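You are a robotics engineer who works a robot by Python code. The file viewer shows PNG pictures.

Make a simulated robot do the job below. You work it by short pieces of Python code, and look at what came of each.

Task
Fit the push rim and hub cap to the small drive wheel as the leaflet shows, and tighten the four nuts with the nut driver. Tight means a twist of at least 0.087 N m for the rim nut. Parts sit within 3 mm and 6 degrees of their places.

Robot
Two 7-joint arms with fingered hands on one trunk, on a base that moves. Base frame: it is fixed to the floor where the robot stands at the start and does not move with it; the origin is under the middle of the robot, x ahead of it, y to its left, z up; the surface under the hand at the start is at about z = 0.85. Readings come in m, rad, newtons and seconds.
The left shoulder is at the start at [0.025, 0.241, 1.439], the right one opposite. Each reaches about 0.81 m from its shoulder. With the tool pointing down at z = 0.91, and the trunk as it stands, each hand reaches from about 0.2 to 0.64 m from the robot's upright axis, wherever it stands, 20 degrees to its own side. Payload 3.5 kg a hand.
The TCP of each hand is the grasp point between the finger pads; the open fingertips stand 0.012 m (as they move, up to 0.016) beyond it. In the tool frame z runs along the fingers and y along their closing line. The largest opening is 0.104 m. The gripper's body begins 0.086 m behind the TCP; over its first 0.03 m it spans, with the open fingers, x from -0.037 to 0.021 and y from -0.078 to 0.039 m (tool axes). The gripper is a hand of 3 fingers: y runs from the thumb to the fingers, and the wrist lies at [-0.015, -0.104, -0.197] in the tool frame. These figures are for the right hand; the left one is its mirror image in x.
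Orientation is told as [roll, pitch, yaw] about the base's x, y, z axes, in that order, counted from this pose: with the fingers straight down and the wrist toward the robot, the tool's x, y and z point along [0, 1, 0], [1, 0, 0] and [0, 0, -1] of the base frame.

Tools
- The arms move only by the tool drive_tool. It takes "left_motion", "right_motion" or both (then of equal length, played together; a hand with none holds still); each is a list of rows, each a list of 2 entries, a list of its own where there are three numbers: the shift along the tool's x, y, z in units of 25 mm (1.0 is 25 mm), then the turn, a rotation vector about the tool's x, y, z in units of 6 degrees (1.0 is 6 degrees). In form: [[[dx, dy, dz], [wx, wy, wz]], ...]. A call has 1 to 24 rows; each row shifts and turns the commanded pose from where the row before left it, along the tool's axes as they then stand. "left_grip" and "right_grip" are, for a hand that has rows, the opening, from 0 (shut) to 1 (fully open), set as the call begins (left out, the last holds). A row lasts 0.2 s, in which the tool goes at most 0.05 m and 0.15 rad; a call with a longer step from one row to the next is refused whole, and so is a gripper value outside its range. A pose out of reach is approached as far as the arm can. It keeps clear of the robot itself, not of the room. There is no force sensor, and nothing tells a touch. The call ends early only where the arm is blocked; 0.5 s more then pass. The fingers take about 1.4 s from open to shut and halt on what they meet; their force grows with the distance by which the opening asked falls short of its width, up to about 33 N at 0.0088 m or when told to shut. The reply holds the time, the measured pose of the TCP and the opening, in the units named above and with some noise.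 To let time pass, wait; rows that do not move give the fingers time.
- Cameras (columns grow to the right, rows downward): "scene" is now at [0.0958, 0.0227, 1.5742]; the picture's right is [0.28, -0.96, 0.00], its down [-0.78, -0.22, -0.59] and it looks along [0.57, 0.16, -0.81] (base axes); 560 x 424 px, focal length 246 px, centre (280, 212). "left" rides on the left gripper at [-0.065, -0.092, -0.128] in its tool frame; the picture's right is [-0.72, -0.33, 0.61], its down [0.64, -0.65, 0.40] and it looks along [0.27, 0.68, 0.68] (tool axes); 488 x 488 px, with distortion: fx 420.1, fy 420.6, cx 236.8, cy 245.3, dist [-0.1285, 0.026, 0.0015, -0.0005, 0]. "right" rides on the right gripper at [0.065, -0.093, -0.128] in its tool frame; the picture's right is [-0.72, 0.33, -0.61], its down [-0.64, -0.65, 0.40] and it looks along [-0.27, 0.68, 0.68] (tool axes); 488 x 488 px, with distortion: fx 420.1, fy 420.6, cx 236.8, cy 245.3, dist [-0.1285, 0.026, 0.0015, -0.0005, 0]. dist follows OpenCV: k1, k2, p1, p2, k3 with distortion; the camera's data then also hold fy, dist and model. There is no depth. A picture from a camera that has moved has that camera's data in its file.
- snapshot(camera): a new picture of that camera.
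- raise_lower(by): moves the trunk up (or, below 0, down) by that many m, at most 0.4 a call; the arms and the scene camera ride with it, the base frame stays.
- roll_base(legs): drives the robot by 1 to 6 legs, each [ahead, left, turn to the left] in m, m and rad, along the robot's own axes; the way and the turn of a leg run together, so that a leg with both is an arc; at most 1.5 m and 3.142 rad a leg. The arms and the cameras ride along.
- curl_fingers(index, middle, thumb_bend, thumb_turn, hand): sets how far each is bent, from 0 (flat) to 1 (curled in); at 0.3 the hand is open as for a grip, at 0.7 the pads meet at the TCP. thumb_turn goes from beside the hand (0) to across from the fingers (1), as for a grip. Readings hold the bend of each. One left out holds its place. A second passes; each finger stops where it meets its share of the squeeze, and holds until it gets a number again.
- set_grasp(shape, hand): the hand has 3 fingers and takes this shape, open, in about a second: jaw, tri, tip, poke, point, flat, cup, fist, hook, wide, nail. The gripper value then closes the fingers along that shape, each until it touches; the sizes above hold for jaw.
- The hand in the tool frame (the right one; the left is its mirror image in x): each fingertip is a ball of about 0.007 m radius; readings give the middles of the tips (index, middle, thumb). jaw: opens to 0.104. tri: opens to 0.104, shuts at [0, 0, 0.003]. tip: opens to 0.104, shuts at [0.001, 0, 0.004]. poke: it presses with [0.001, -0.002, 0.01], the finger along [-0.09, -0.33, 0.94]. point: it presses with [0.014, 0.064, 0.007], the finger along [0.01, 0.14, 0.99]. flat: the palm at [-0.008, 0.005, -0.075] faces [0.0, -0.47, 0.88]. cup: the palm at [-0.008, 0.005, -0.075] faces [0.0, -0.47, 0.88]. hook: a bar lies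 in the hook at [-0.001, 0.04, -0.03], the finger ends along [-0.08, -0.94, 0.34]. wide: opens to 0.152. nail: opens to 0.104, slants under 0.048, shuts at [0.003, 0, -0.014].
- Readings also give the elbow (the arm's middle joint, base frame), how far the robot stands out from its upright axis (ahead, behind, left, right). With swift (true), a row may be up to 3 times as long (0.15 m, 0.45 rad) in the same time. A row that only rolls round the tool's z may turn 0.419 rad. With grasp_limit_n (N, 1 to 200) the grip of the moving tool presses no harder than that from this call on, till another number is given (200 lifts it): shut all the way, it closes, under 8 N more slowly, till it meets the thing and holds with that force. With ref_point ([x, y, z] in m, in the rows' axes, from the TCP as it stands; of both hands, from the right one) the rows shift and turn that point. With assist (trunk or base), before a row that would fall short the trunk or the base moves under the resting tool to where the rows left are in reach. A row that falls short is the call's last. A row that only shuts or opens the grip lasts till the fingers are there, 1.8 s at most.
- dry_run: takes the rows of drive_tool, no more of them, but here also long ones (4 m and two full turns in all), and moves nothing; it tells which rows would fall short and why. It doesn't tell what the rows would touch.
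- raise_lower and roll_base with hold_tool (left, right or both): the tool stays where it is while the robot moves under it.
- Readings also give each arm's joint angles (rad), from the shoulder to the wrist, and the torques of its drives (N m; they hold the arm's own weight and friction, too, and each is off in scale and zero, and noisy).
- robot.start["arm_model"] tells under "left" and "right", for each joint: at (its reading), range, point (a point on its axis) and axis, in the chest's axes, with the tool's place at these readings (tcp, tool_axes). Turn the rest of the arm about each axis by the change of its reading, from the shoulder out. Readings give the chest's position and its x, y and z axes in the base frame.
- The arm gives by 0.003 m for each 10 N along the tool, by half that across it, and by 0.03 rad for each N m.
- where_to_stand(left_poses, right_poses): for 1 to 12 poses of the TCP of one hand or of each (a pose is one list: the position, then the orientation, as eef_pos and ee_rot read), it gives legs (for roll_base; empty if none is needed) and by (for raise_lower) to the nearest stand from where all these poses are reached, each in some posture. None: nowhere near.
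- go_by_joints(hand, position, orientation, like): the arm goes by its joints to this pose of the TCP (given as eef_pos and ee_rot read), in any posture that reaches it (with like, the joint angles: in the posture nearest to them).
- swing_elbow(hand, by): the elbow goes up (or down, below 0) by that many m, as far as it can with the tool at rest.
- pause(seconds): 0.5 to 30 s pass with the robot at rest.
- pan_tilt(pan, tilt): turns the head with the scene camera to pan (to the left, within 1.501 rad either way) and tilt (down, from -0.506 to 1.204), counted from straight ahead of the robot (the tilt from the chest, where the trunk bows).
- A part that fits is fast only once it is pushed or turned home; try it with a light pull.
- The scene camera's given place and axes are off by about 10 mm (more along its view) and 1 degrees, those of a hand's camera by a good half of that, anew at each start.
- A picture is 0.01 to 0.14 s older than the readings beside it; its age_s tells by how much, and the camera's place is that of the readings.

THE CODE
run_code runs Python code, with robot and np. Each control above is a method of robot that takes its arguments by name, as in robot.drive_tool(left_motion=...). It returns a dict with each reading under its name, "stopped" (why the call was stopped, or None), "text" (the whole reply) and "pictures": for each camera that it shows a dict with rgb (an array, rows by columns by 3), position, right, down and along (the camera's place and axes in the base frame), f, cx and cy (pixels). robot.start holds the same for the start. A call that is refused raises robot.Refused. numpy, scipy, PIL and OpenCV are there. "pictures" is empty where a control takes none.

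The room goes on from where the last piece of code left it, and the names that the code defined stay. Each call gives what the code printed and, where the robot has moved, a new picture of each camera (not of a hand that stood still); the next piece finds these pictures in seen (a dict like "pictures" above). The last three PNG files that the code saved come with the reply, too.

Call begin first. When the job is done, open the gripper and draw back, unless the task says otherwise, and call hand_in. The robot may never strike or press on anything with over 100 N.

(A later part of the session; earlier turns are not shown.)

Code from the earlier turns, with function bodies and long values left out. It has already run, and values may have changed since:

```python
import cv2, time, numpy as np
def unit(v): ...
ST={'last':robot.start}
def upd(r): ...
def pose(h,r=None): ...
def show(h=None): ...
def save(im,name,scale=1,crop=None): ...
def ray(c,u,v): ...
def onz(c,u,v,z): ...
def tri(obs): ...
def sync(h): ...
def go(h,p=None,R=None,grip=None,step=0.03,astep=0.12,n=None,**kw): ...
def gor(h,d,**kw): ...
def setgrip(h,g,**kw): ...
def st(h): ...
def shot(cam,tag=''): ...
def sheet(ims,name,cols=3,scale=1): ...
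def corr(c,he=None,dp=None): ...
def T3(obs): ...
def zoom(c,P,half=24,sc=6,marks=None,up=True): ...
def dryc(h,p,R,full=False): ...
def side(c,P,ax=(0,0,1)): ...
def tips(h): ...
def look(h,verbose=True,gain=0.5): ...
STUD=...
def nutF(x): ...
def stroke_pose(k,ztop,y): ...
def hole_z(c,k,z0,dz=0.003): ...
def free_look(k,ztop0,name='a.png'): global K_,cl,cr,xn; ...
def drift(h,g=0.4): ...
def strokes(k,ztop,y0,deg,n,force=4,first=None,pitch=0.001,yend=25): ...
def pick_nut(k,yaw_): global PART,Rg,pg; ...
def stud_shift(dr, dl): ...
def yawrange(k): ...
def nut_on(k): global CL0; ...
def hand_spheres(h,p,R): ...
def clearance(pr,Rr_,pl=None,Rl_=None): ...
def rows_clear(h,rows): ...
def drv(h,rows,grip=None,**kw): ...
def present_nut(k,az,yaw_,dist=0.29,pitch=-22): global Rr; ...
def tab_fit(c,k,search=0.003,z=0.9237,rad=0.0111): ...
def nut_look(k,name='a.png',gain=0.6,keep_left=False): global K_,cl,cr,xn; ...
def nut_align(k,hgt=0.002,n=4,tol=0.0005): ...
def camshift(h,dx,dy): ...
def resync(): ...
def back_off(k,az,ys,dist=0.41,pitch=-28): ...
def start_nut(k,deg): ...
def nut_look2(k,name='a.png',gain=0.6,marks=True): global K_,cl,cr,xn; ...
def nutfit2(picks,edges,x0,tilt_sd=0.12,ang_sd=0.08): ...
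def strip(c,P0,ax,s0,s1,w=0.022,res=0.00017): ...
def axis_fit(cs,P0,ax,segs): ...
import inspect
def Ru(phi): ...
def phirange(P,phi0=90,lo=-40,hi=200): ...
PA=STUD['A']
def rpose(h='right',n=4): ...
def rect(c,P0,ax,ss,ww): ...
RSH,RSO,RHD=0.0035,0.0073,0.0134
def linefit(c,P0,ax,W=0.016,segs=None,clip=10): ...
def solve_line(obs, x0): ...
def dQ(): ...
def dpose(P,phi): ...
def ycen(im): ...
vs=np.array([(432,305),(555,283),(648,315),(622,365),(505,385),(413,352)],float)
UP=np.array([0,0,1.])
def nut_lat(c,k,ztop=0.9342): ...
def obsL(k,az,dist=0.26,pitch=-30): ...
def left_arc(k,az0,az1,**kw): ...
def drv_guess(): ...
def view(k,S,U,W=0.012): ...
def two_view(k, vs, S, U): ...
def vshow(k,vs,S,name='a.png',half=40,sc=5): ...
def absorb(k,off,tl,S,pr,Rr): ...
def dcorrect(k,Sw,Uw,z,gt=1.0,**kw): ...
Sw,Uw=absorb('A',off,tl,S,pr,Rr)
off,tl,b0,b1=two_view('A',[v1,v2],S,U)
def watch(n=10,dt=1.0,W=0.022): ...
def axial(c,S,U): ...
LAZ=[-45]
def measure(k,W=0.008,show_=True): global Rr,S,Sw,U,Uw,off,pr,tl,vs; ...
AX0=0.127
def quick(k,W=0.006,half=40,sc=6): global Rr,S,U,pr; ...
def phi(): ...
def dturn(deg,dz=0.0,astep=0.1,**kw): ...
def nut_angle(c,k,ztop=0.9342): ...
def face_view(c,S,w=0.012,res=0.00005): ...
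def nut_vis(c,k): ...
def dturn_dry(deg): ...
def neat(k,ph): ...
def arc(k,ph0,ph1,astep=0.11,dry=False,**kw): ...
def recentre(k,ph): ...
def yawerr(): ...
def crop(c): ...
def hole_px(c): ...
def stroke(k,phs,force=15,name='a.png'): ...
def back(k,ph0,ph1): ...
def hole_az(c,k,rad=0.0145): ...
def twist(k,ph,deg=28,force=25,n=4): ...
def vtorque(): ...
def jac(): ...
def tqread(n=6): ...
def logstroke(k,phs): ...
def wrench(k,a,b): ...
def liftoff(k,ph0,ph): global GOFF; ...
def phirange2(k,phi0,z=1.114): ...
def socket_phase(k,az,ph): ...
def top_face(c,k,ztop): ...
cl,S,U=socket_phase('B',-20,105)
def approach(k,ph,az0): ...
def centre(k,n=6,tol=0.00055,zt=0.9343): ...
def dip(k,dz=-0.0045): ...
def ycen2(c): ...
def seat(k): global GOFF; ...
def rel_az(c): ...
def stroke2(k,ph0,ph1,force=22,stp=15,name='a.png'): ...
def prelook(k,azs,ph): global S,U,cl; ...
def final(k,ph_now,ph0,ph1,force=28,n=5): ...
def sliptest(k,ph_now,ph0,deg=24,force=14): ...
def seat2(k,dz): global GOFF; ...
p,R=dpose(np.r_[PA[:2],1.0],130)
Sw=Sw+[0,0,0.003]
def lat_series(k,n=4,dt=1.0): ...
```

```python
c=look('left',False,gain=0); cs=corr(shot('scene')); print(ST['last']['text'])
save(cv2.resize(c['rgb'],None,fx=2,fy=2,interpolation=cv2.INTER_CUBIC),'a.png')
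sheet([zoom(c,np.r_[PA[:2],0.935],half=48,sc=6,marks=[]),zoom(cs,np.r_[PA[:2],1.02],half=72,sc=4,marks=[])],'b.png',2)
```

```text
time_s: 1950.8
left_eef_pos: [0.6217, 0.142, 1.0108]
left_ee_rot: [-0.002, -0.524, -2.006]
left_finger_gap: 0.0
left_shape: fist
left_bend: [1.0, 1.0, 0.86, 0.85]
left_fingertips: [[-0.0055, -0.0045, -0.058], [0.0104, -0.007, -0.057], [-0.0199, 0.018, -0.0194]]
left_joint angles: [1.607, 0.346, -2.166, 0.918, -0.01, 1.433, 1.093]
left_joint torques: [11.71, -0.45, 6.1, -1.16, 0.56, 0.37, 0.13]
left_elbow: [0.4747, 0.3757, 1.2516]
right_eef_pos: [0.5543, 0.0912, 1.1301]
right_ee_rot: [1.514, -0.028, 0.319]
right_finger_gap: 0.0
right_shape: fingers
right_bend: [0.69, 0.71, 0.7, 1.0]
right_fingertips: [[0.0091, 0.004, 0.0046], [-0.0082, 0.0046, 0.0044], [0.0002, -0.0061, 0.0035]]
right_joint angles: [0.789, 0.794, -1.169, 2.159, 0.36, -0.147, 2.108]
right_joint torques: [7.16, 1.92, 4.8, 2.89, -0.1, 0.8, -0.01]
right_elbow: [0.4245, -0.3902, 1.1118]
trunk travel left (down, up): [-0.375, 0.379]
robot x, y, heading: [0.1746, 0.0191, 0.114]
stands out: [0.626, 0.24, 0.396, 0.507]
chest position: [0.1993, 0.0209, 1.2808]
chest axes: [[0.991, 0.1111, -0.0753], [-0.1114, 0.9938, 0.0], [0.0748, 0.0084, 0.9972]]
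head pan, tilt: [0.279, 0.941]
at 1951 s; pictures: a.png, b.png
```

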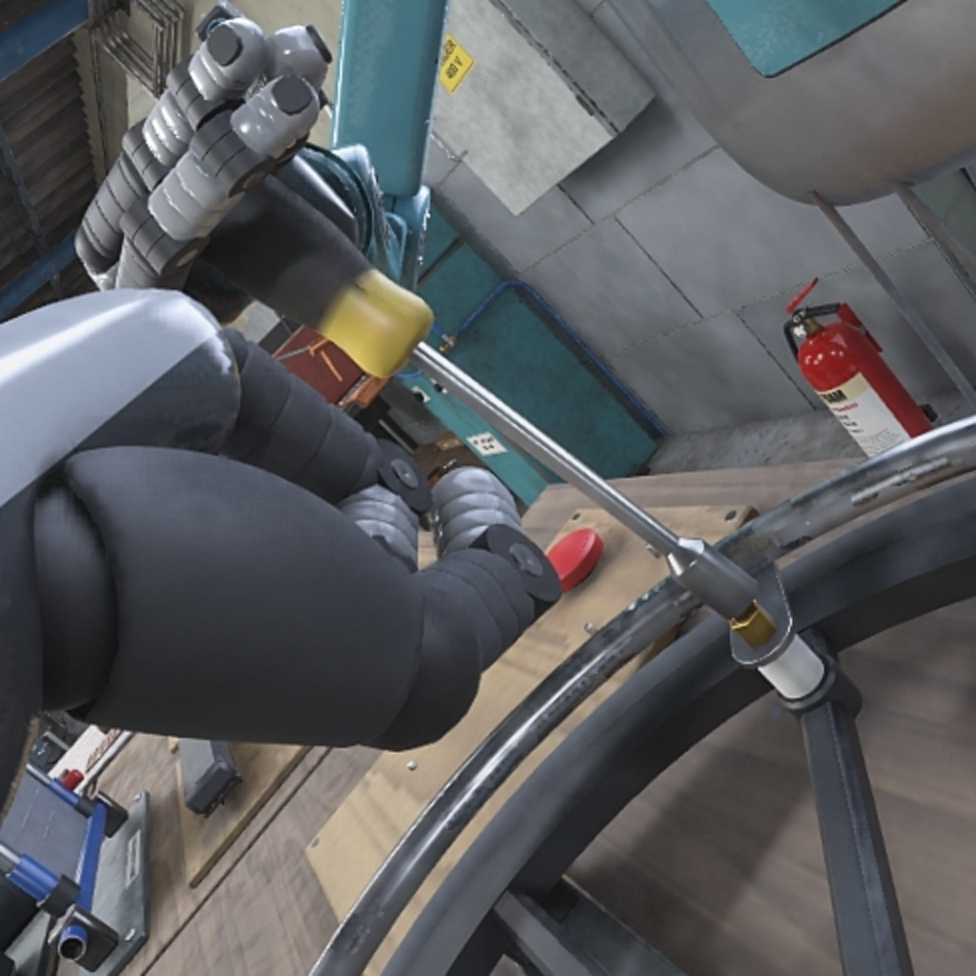

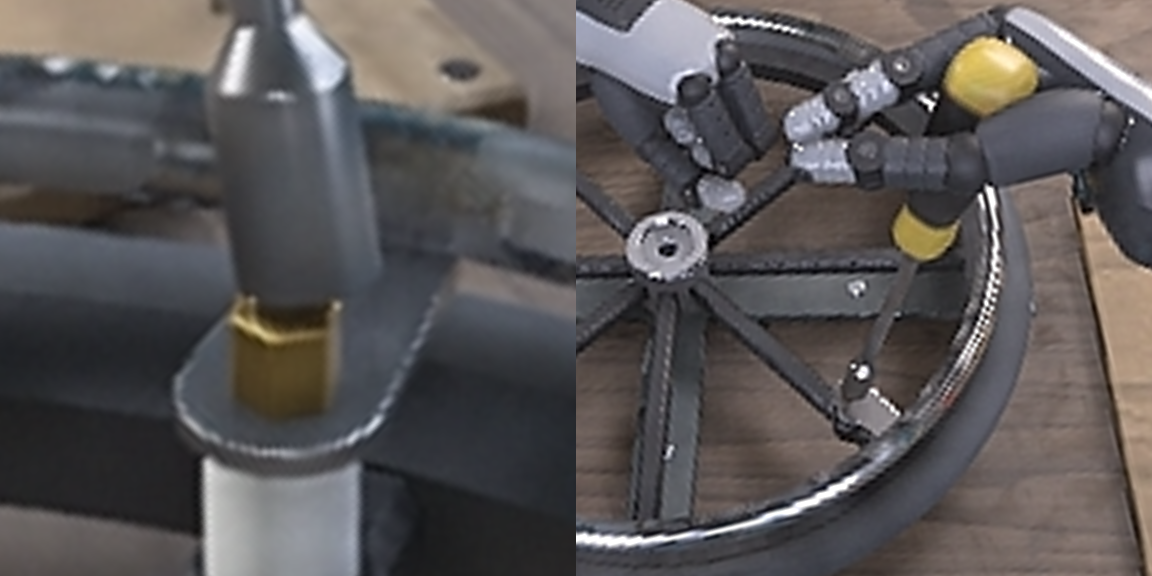

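```python
pr,Rr=pose('right'); cr=shot('right'); cr=corr(cr)
Sg=np.r_[PA[:2],0.935]; Hg=pr+Rr@np.array([0,0.005,-0.055]); Ug=unit(Hg-Sg)
f1=linefit(c,Sg,Ug,W=0.02); f2=linefit(cs,Sg,Ug,W=0.02); f3=linefit(cr,Sg,Ug,W=0.02,segs=[(0.085,0.125,RSH,1.0),(0.132,0.148,RHD,1.5)])
print([ (np.round(np.array(f['d'])*1e3,1),round(f['score'],1)) for f in (f1,f2,f3)])
Uf=unit(np.cross(f1['N'],f3['N'])); Uf*=np.sign(Uf[2]); print(Uf,Ug)
save(np.vstack([strip(q,Sg,Ug,-0.01,0.24,w=0.035,res=0.00025) for q in (c,cs,cr)]),'a.png')
yb=[np.array(x) for x in [ray(cr,308,241)]]
# butt centre from right and scene cameras
print(tri([(cr,308,243),(cs,366,183)]) if False else '')
```

```text
[(array([2.5, 0.9]), np.float64(21.5)), (array([-1.7,  1.3]), np.float64(8.5)), (array([10.8,  7.2]), np.float64(8.6))]
[ 0.1164 -0.1275  0.985 ] [ 0.0882 -0.1986  0.9761]
at 1951 s; pictures: a.png
```

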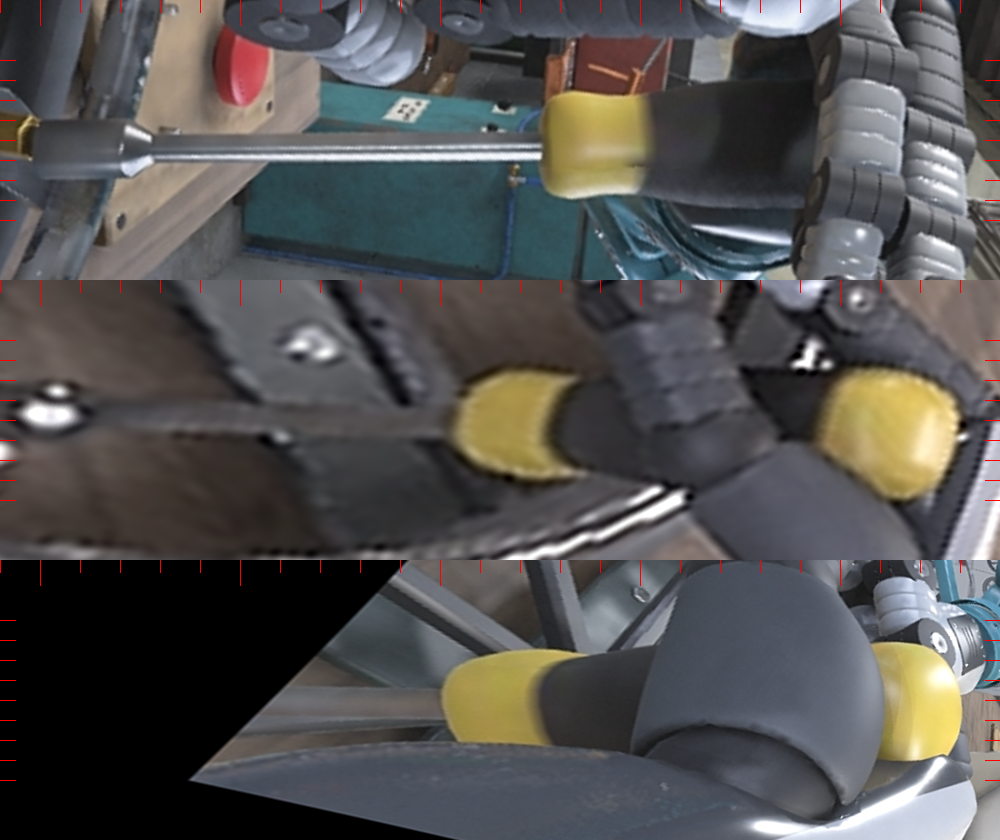

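```python
r=upd(robot.curl_fingers(hand='right',thumb_bend=0.47)); print(r['right_bend'],r['right_fingertips'])
c1=look('left',False,gain=0); f=linefit(c1,Sg,Ug,W=0.02); print(np.round(np.array(f['d'])*1e3,1),round(f['score'],1))
r=upd(robot.curl_fingers(hand='right',index=1.0,middle=1.0)); print(r['right_bend'],r['right_fingertips'],r['stopped'])
c2=look('left',False,gain=0); f=linefit(c2,Sg,Ug,W=0.02); print(np.round(np.array(f['d'])*1e3,1),round(f['score'],1))
cs=corr(shot('scene'))
sheet([c1['rgb'],c2['rgb'],shot('right')['rgb']],'a.png',3)
sheet([zoom(c2,np.r_[PA[:2],0.935],half=48,sc=6,marks=[]),zoom(cs,np.r_[PA[:2],1.06],half=72,sc=4,marks=[])],'b.png',2)
```

```text
[0.7, 0.71, 0.69, 1.0] [[0.008, 0.0028, 0.0043], [-0.008, 0.0032, 0.0045], [0.002, -0.0251, 0.0045]]
[2.2 2.4] 22.7
[0.64, 0.79, 0.53, 1.0] [[0.0077, 0.0092, 0.0059], [-0.0102, -0.016, -0.0101], [-0.001, -0.04, 0.0028]] None
[1.9 3.7] 21.7
at 1954 s; pictures: scene, right, a.png, b.png
```

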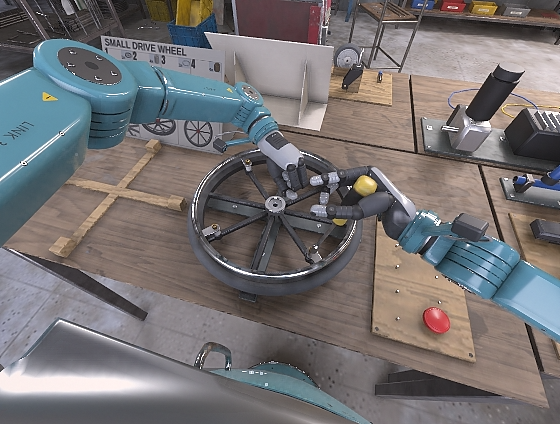

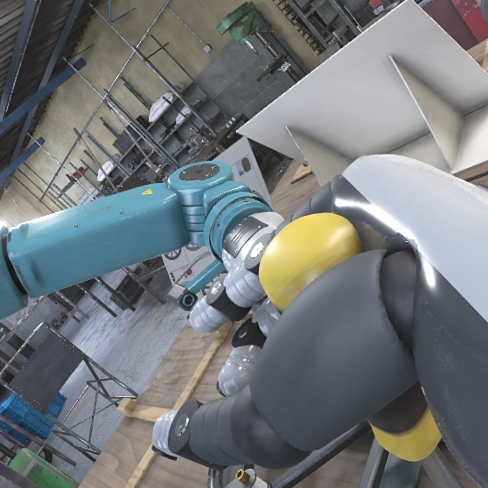

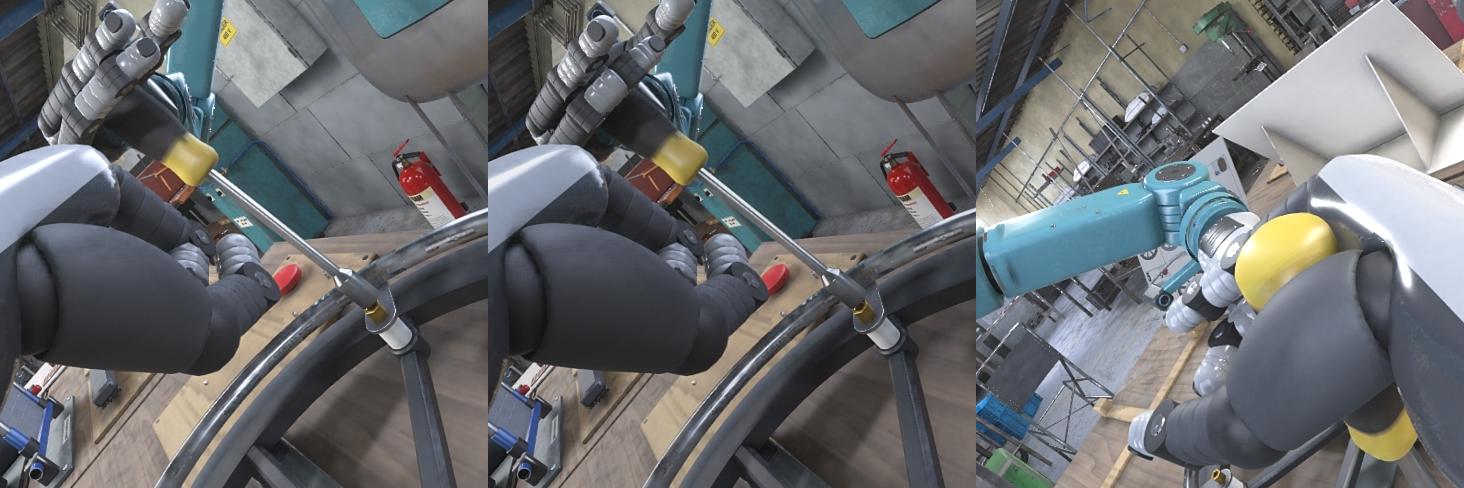

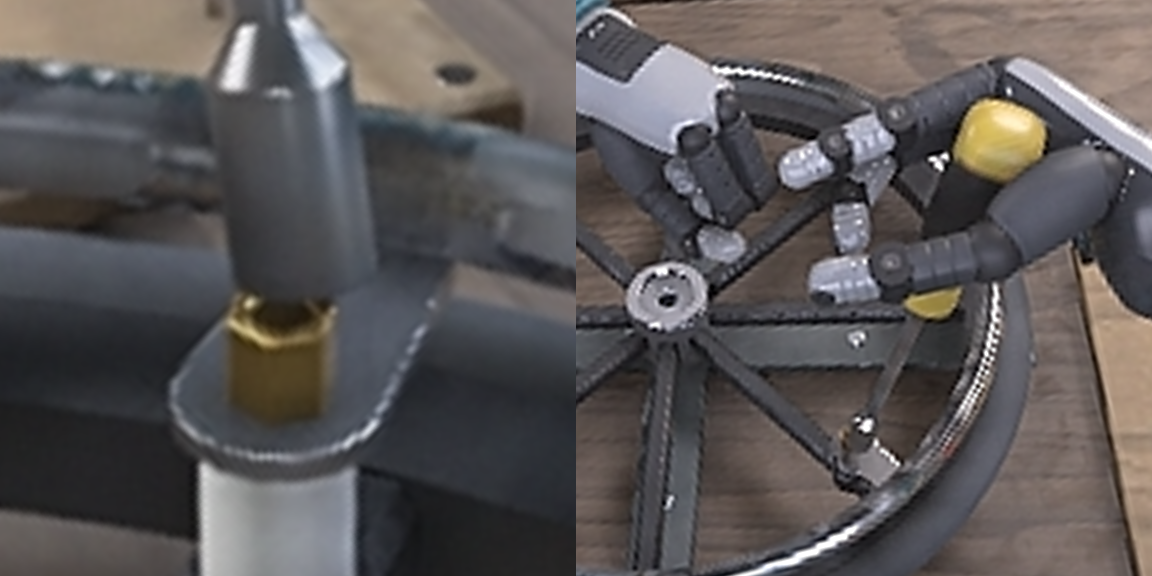

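```python
for i in range(3):
    r=upd(robot.pause(seconds=0.8)); c2=look('left',False,gain=0); f=linefit(c2,Sg,Ug,W=0.02)
    print(r['right_bend'],r['right_fingertips'],np.round(np.array(f['d'])*1e3,1),round(f['score'],1),round((axial(c2,f['A'],unit(f['B']-f['A']))-AX0)*1e3,1))
cs=corr(shot('scene'))
sheet([zoom(c2,np.r_[PA[:2],0.935],half=48,sc=6,marks=[]),zoom(cs,np.r_[PA[:2],1.06],half=72,sc=4,marks=[])],'b.png',2)
```

```text
[0.62, 0.82, 0.48, 1.0] [[0.0064, 0.0098, 0.0055], [-0.0094, -0.02, -0.016], [-0.001, -0.04, 0.0028]] [2.8 4.6] 22.6 -2.0
[0.62, 0.83, 0.49, 1.0] [[0.0072, 0.0117, 0.0063], [-0.0106, -0.0209, -0.021], [-0.0004, -0.0381, 0.0022]] [2.  3.7] 22.1 -2.3
[0.61, 0.85, 0.49, 1.0] [[0.007, 0.0109, 0.0057], [-0.0096, -0.0224, -0.0254], [-0.0004, -0.0381, 0.0022]] [2.1 3.8] 21.7 -2.0
at 1956 s; pictures: scene, b.png
```

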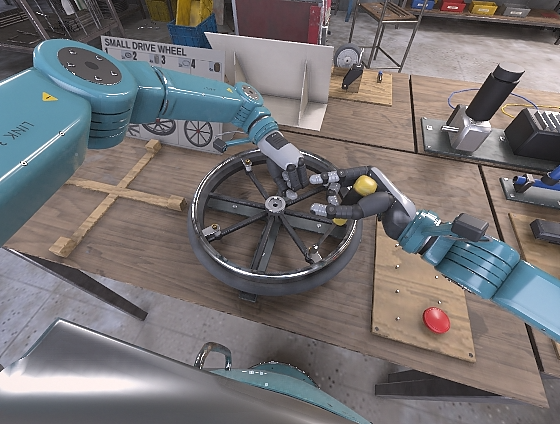

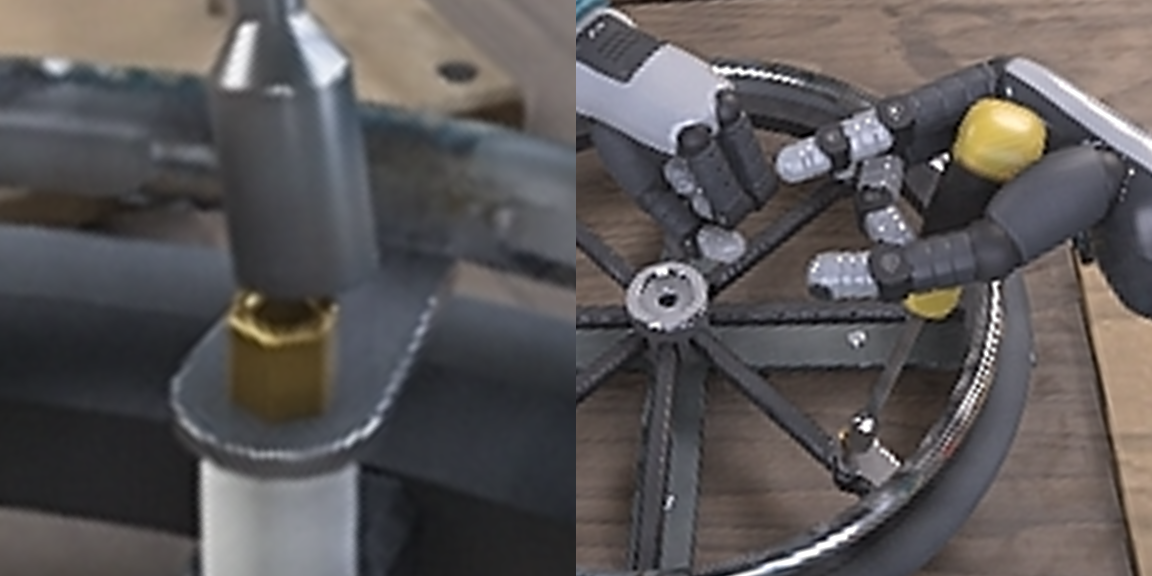

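```python
def fstate():
    r=ST['last']; c2=look('left',False,gain=0); f=linefit(c2,Sg,Ug,W=0.025)
    print(round(r['time_s'],1),r['right_shape'],r['right_bend'],(np.array(r['right_fingertips'])*1e3).round(0).tolist(),np.round(np.array(f['d'])*1e3,1),round(f['score'],1),round((axial(c2,f['A'],unit(f['B']-f['A']))-AX0)*1e3,1)); return c2
upd(robot.drive_tool(right_motion=[[[0,0,0],[0,0,0]]],grasp_limit_n=18)); fstate()
upd(robot.curl_fingers(hand='right',middle=1.0)); fstate()
for i in range(2): upd(robot.pause(seconds=0.8)); c2=fstate()
cs=corr(shot('scene'))
sheet([zoom(c2,np.r_[PA[:2],0.935],half=48,sc=6,marks=[]),zoom(cs,np.r_[PA[:2],1.06],half=72,sc=4,marks=[]),cv2.resize(c2['rgb'][:288,:288],None,fx=2,fy=2)],'b.png',3)
```

```text
1956.8 fingers [0.61, 0.88, 0.5, 1.0] [[8.0, 11.0, 6.0], [-9.0, -21.0, -34.0], [-0.0, -38.0, 2.0]] [1.9 3.6] 22.2 -2.0
1958.2 fingers [0.62, 0.95, 0.5, 1.0] [[6.0, 11.0, 6.0], [-9.0, -16.0, -48.0], [-0.0, -38.0, 2.0]] [ 11.1 -24.8] 6.7 3.2
1959.6 fingers [0.62, 0.95, 0.5, 1.0] [[8.0, 10.0, 5.0], [-9.0, -16.0, -48.0], [-0.0, -38.0, 2.0]] [-16.8  -4.9] 8.3 -1.3
1960.4 fingers [0.62, 0.95, 0.5, 1.0] [[8.0, 10.0, 5.0], [-9.0, -16.0, -48.0], [-0.0, -38.0, 2.0]] [-17.   -4.6] 8.4 -1.2
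at 1960 s; pictures: scene, b.png
```

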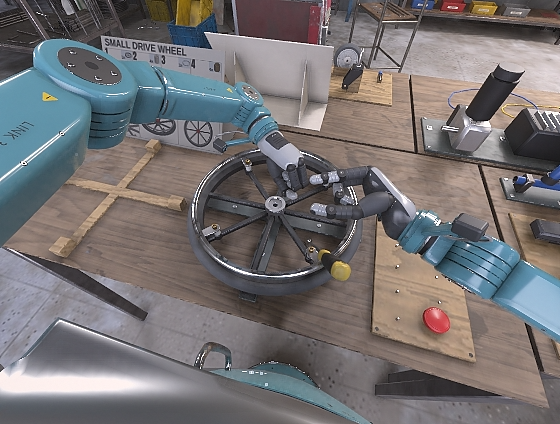

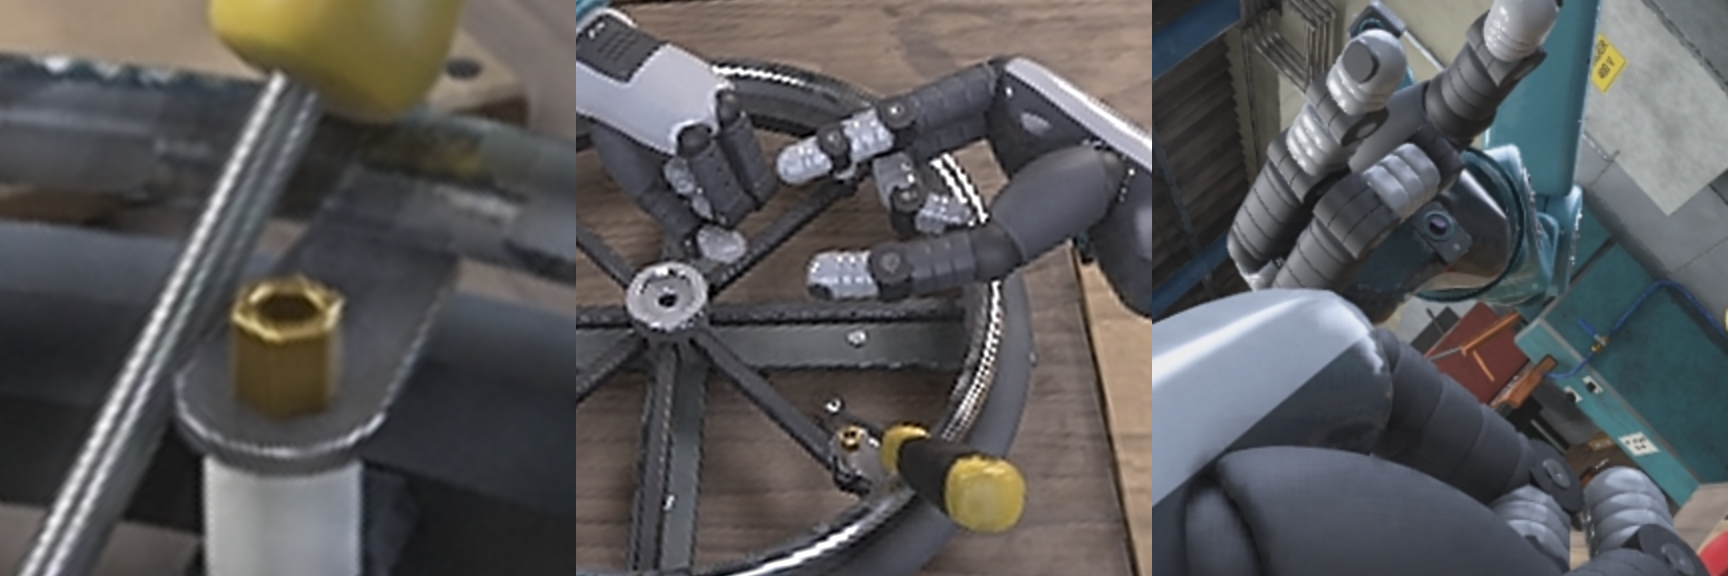

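```python
c=look('left',False,gain=0); cs=corr(shot('scene'))
save(cv2.resize(c['rgb'],None,fx=2,fy=2,interpolation=cv2.INTER_CUBIC),'a.png')
save(cv2.resize(cs['rgb'][200:320,270:390],None,fx=8,fy=8,interpolation=cv2.INTER_CUBIC),'b.png')
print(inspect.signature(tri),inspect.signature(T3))
```

```text
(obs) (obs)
at 1960 s; pictures: a.png, b.png
```

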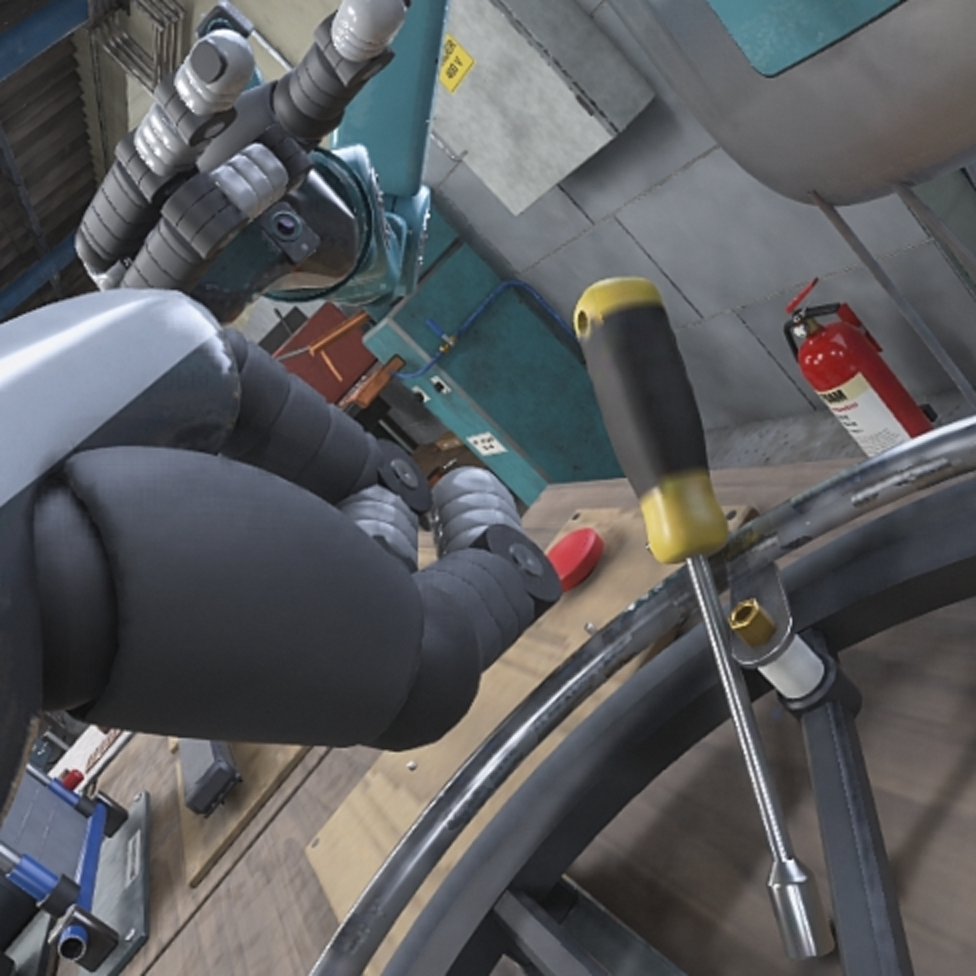

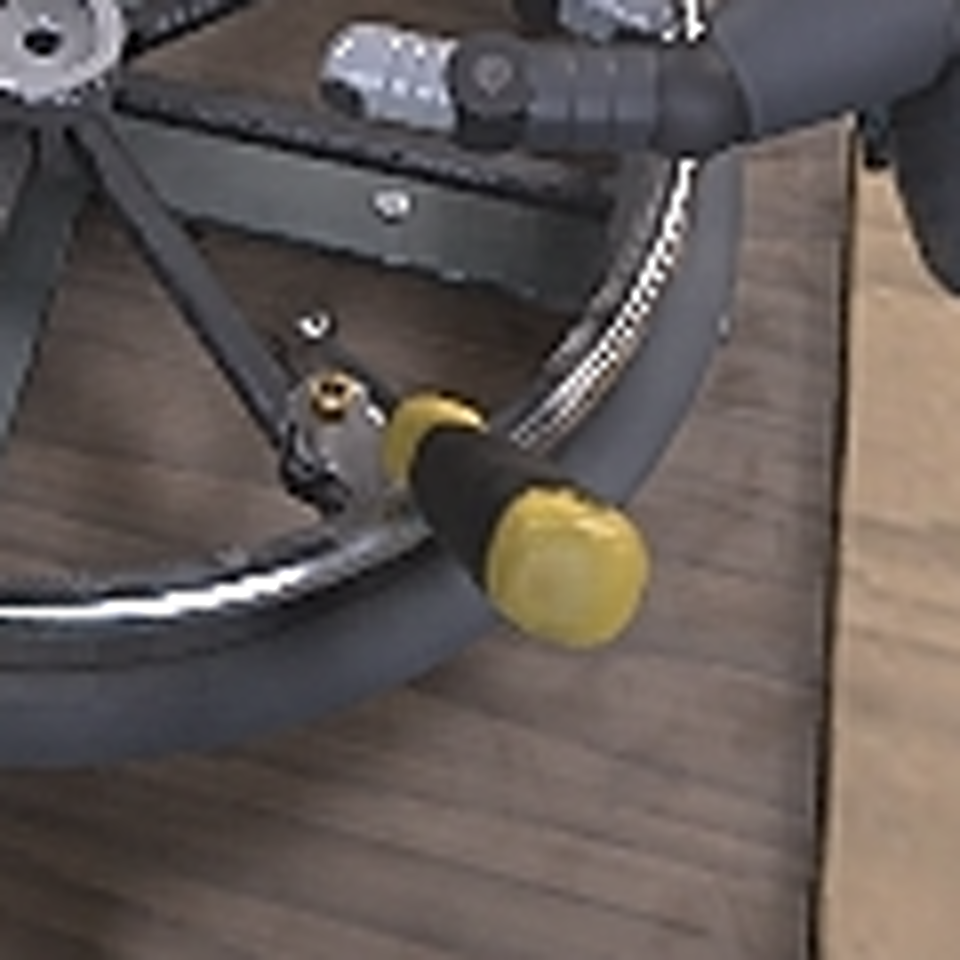

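```python
def tri2(obs):
    A=np.zeros((3,3)); b=np.zeros(3)
    for c_,u_,v_ in obs:
        o,d=ray(c_,u_,v_); d=unit(d); M=np.eye(3)-np.outer(d,d); A+=M; b+=M@o
    return np.linalg.solve(A,b)
Bt=tri2([(c,308,147),(cs,339.5,271.5)]); So=onz(c,404,473,0.853); print(Bt,So,np.linalg.norm(Bt-So))
Ug=unit(Bt-So); Sg=So.copy()
sync('right'); gor('right',[0,-0.02,0.04],step=0.01)
r=upd(robot.set_grasp(shape='tri',hand='right')); sync('right'); setgrip('right',0.6,grasp_limit_n=20)
c=look('left',False,gain=0)
left_arc('A',-110,-50); LAZ[0]=-50
c2=look('left',False,gain=0)
for it in range(2):
    f1=linefit(c,Sg,Ug,W=0.012); f2=linefit(c2,Sg,Ug,W=0.012,segs=[(0.003,0.019,RSO,1.0),(0.033,0.125,RSH,1.0),(0.132,0.146,RHD,1.5)])
    Ug=unit(np.cross(f1['N'],f2['N'])); Ug*=np.sign(Ug[2])
    Sg=np.linalg.solve(np.array([f1['N'],f2['N'],Ug]),[f1['N']@f1['o'],f2['N']@f2['o'],Ug@Sg]); print(Sg,Ug,f1['score'],f2['score'])
print(np.degrees(np.arccos(Ug[2])),np.degrees(np.arctan2(Ug[1],Ug[0])))
save(np.vstack([strip(q,Sg,Ug,-0.01,0.245,w=0.025,res=0.00022) for q in (c,c2)]),'a.png')
```

```text
[0.4894 0.0217 1.0138] [0.622 0.104 0.853] 0.22406831796389062
note: pose error left [-5.2242  5.4819 -2.1544] [ 0.273   0.0692 -0.1761]
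[0.6226 0.1082 0.856 ] [-0.5821 -0.4218  0.6951] 18.892883301463893 12.455364269220796
[0.6213 0.1019 0.8515] [-0.5779 -0.4001  0.7113] 19.435475880945116 12.524813606951437
44.65944253735174 -145.30417215891876
at 1966 s; pictures: scene, right, left, a.png
```

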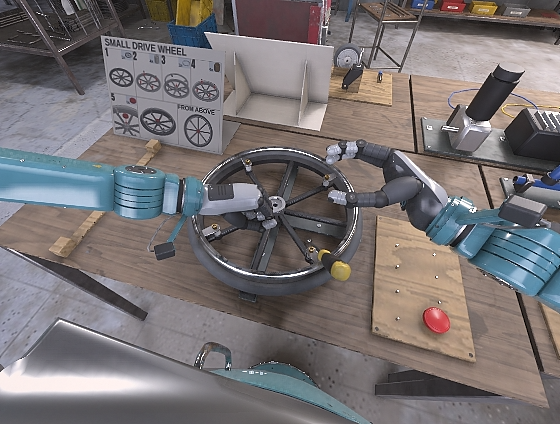

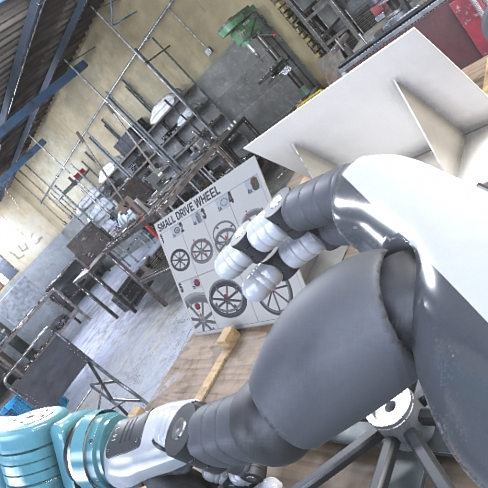

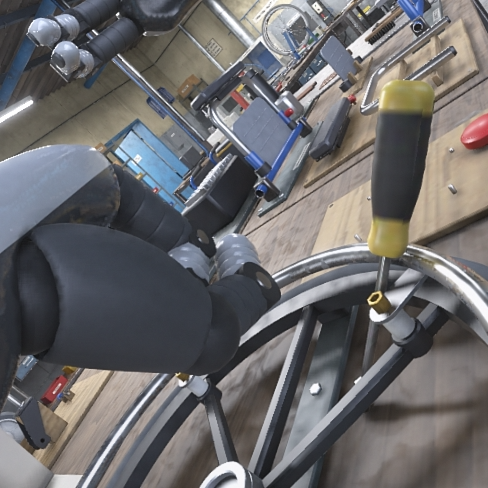

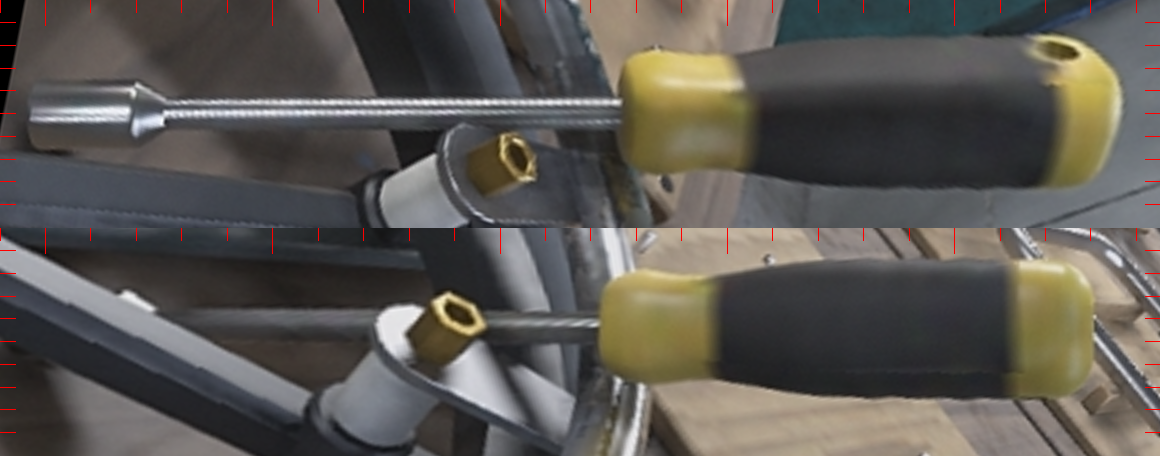

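```python
n2=side(c2,Sg+Ug*0.1175,Ug); n1=side(c,Sg+Ug*0.1175,Ug)
def plane(c_,A,B):
    o=np.array(c_['position']); return unit(np.cross(A-o,B-o)),o
N1,o1=plane(c,Sg+Ug*0.0+n1*0.0003,Sg+Ug*0.2-n1*0.0004); N2,o2=plane(c2,Sg+Ug*0.05-n2*0.0040,Sg+Ug*0.2-n2*0.0030)
Ug=unit(np.cross(N1,N2)); Ug*=np.sign(Ug[2]); Sg=np.linalg.solve(np.array([N1,N2,Ug]),[N1@o1,N2@o2,Ug@Sg])
a1,a2=axial(c,Sg,Ug),axial(c2,Sg,Ug); print(Sg,Ug,a1,a2); Sg=Sg+Ug*((a1+a2)/2-0.1255); print(Sg)
save(np.vstack([strip(q,Sg,Ug,-0.01,0.245,w=0.025,res=0.00022) for q in (c,c2,corr(shot('scene')))]),'a.png')
G=Sg+Ug*0.188
v=np.array(c['position'])-(Sg+Ug*0.222); v=unit(v-Ug*(v@Ug)); hdir=unit(np.cos(np.radians(55))*v-np.sin(np.radians(55))*unit(n1-v*(n1@v))); print('hole dir',hdir)
z0=unit(np.cross(Ug,UP)); z0=z0*np.sign(z0[1]); y0=np.cross(z0,Ug)
def Rbeta(b):
    z=np.cos(np.radians(b))*z0-np.sin(np.radians(b))*y0; return np.c_[Ug,np.cross(z,Ug),z]
for b in (20,35,50,65,80,95):
    R=Rbeta(b); p=G-R@[0,-0.001,0.0005]; hh=R.T@hdir
    print(b,'wrist',(p+R@[-0.015,-0.104,-0.197]).round(3),'cam',(p+R@[0.065,-0.093,-0.128]).round(3),'thumb',(p+R@[0,-0.045,0]).round(3),'hole from -z toward +y',round(np.degrees(np.arctan2(hh[1],-hh[2]))),round(float(clearance(p,R)),3),dryc('right',p,R)[:140])
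```

```text
[0.6223 0.1082 0.856 ] [-0.5777 -0.4146  0.7032] 0.12600000000000044 0.12340000000000038
[0.6228 0.1085 0.8554]
hole dir [0.743  0.0839 0.664 ]
20 wrist [ 0.635 -0.155  0.956] cam [ 0.541 -0.137  1.003] thumb [0.5   0.001 0.958] hole from -z toward +y 49 0.095 every row is in reach
35 wrist [ 0.668 -0.131  0.998] cam [ 0.568 -0.125  1.032] thumb [ 0.509 -0.005  0.962] hole from -z toward +y 34 0.084 every row is in reach
50 wrist [ 0.691 -0.096  1.038] cam [ 0.588 -0.105  1.061] thumb [ 0.518 -0.008  0.968] hole from -z toward +y 19 0.071 every row is in reach
65 wrist [ 0.703 -0.051  1.073] cam [ 0.601 -0.076  1.088] thumb [ 0.527 -0.009  0.975] hole from -z toward +y 4 0.058 every row is in reach
80 wrist [ 0.703 -0.001  1.103] cam [ 0.606 -0.043  1.112] thumb [ 0.535 -0.008  0.983] hole from -z toward +y -11 0.047 every row is in reach
95 wrist [0.69  0.052 1.123] cam [ 0.601 -0.006  1.13 ] thumb [ 0.542 -0.003  0.991] hole from -z toward +y -26 0.03 every row is in reach
at 1966 s; pictures: scene, a.png
```

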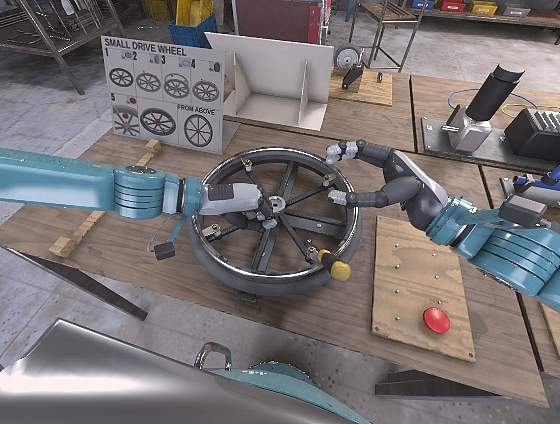

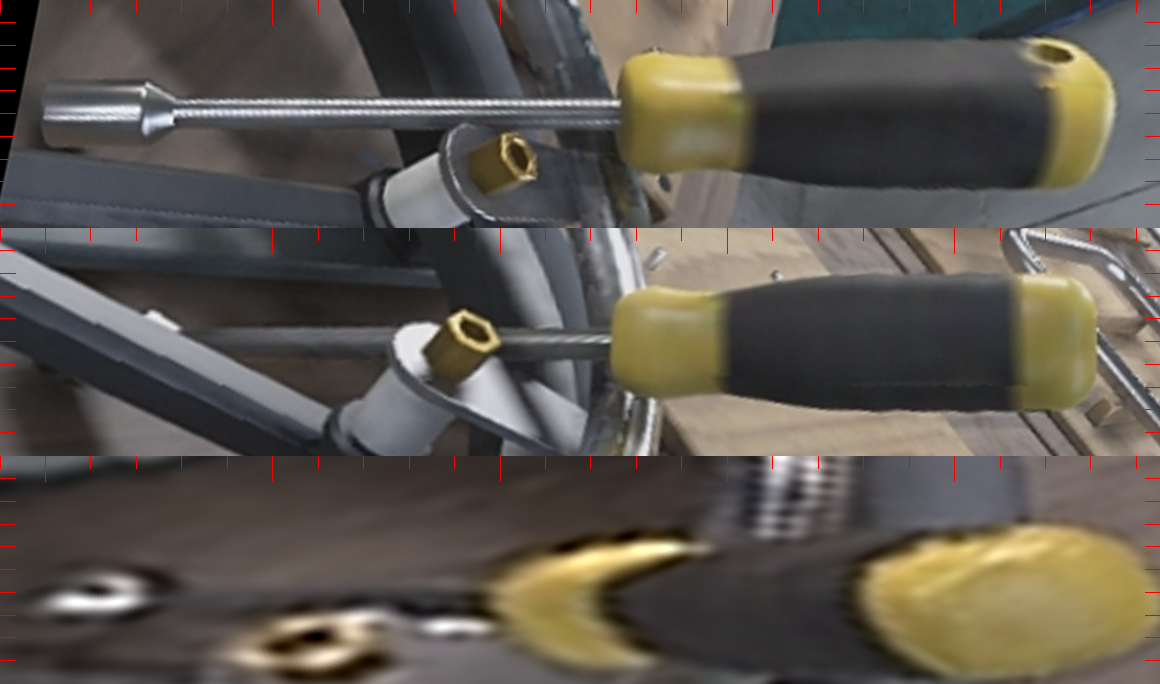

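```python
sync('left'); gor('left',[-0.02,0.04,0.0])
G=Sg+Ug*0.184; Rp=Rbeta(63); pp_=G-Rp@[0,-0.001,0.0]
w1=pp_-Rp[:,2]*0.11+[0,0,0.05]; print(w1,dryc('right',w1,Rp))
go('right',w1,Rp,step=0.02,astep=0.08)
go('right',pp_-Rp[:,2]*0.05,Rp,step=0.015)
cr=look('right'); cl=look('left',False,gain=0); st('right'); show()
save(np.vstack([strip(q,Sg,Ug,0.08,0.245,w=0.03,res=0.0002) for q in (cr,cl)]),'a.png')
```

```text
[0.6013 0.0328 1.1048] every row is in reach
look right 950 n 0 true [0.5563 0.0336 1.0187] true-cmd mm [1.39 0.66 1.94] deg [-0.17 -0.01  0.2 ]
right cmd [0.5554 0.0332 1.0175] [ 48.  -18.8 106. ] err mm [1.3 0.4 1.3] deg [ 0.11 -0.12 -0.07] gap 0.0627 t 1973.6
left p [0.5178 0.211  1.0136] rpy [  0.1 -30.  -54.9] gap 0.0 q [1.545, 1.344, -2.061, 2.29, 0.113, 0.024, 1.012] t 1973.6
right p [0.5567 0.0336 1.0188] rpy [ 47.8 -18.9 106. ] gap 0.0627 q [1.457, 0.182, -1.953, 0.831, -0.222, 1.602, 1.936] t 1973.6
at 1974 s; pictures: scene, right, left, a.png
```

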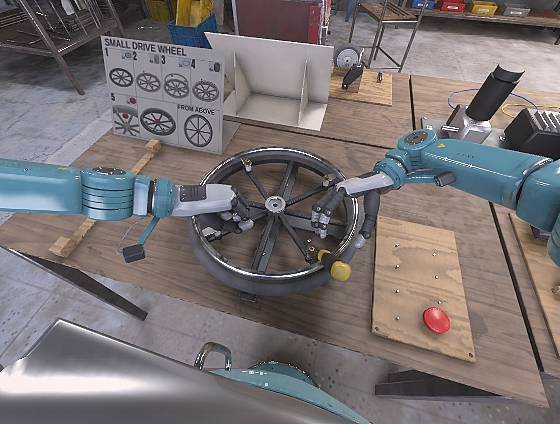

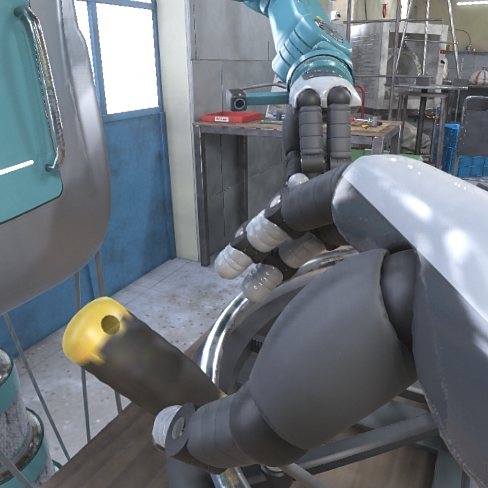

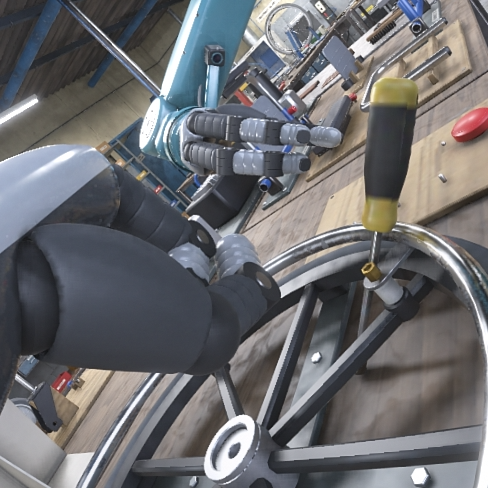

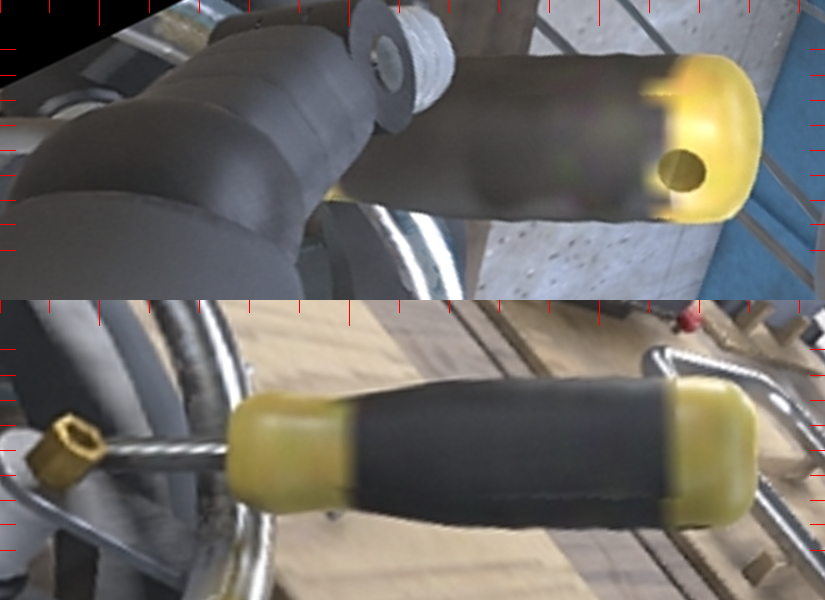

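```python
pp_=pp_+Rp[:,1]*(-0.0024)
go('right',pp_-Rp[:,2]*0.025,Rp,step=0.01)
for _ in range(1): drift('right',0.5)
go('right',pp_,Rp,step=0.007)
cr=shot('right'); cl=look('left',False,gain=0); st('right'); print(ycen2(cr),rel_az(cr))
pr,Rr=pose('right'); print('handle in tool frame (left-view estimate)',(Rr.T@(G-pr)).round(4))
save(np.vstack([strip(q,Sg,Ug,0.08,0.245,w=0.04,res=0.0002) for q in (cl,)]),'a.png')
```

```text
right cmd [0.5168 0.031  0.9843] [ 48.  -18.8 106. ] err mm [ 0.2 -1.2  2. ] deg [-0.02 -0.09  0.02] gap 0.0627 t 1976.0
[146.307  289.1756] 31
handle in tool frame (left-view estimate) [-0.0018  0.0019  0.0014]
at 1976 s; pictures: scene, right, a.png
```

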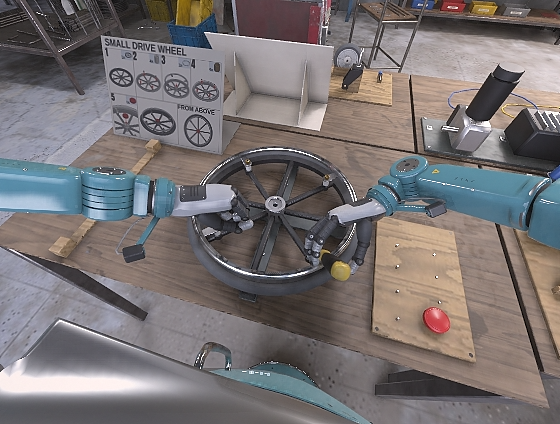

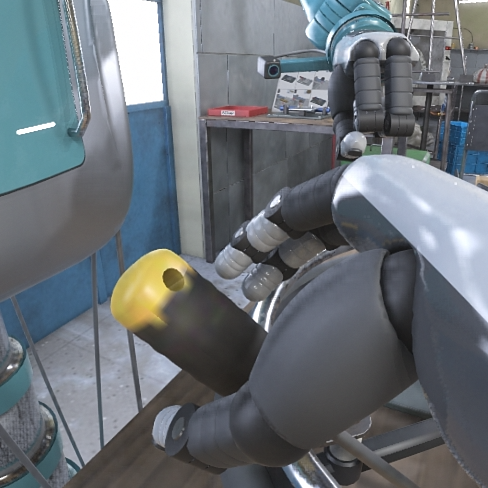

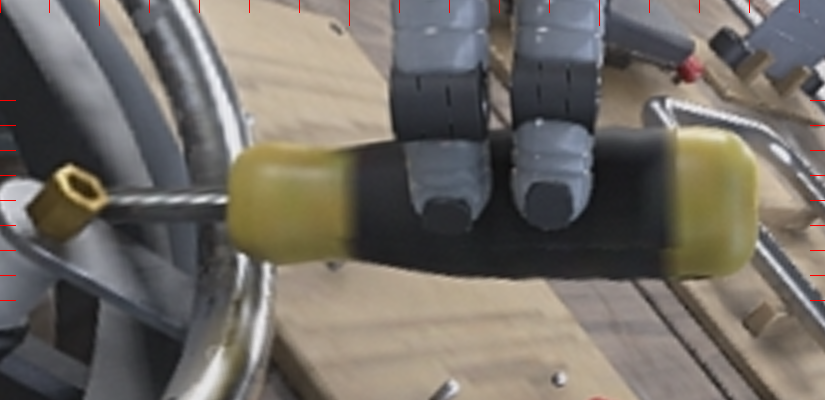

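```python
gor('right',Rp[:,2]*0.0025+Rp[:,0]*0.002)
setgrip('right',0.0,grasp_limit_n=20); ims=[]
def hstate():
    c=shot('right'); ims.append(crop(c)); print(round(ST['last']['time_s'],1),ycen2(c).round(1),rel_az(c),ST['last']['right_finger_gap'],(tips('right')*1e3).round(1).tolist())
hstate(); upd(robot.pause(seconds=1.0)); hstate()
gor('right',Ug*0.012+UP*0.006,step=0.004); hstate()
upd(robot.pause(seconds=1.5)); hstate()
cl=look('left',False,gain=0)
sheet(ims,'a.png',4); save(cl['rgb'],'b.png')
```

```text
1978.7 [153.5 289.6] 32 0.0256 [[8.4, 17.0, 2.9], [-7.4, 17.2, 2.8], [-0.3, -21.3, 1.8]]
1979.7 [152.3 290.5] 33 0.0196 [[8.7, 15.1, 4.0], [-9.2, 14.9, 3.7], [1.2, -19.2, 1.7]]
1980.9 [155.1 288. ] 32 0.0194 [[8.7, 15.1, 4.0], [-9.2, 14.9, 3.7], [0.9, -19.6, 3.0]]
1982.5 [154.8 287.7] 34 0.0193 [[8.7, 15.1, 4.0], [-9.2, 14.9, 3.7], [1.0, -19.2, 2.3]]
at 1983 s; pictures: scene, right, a.png, b.png
```

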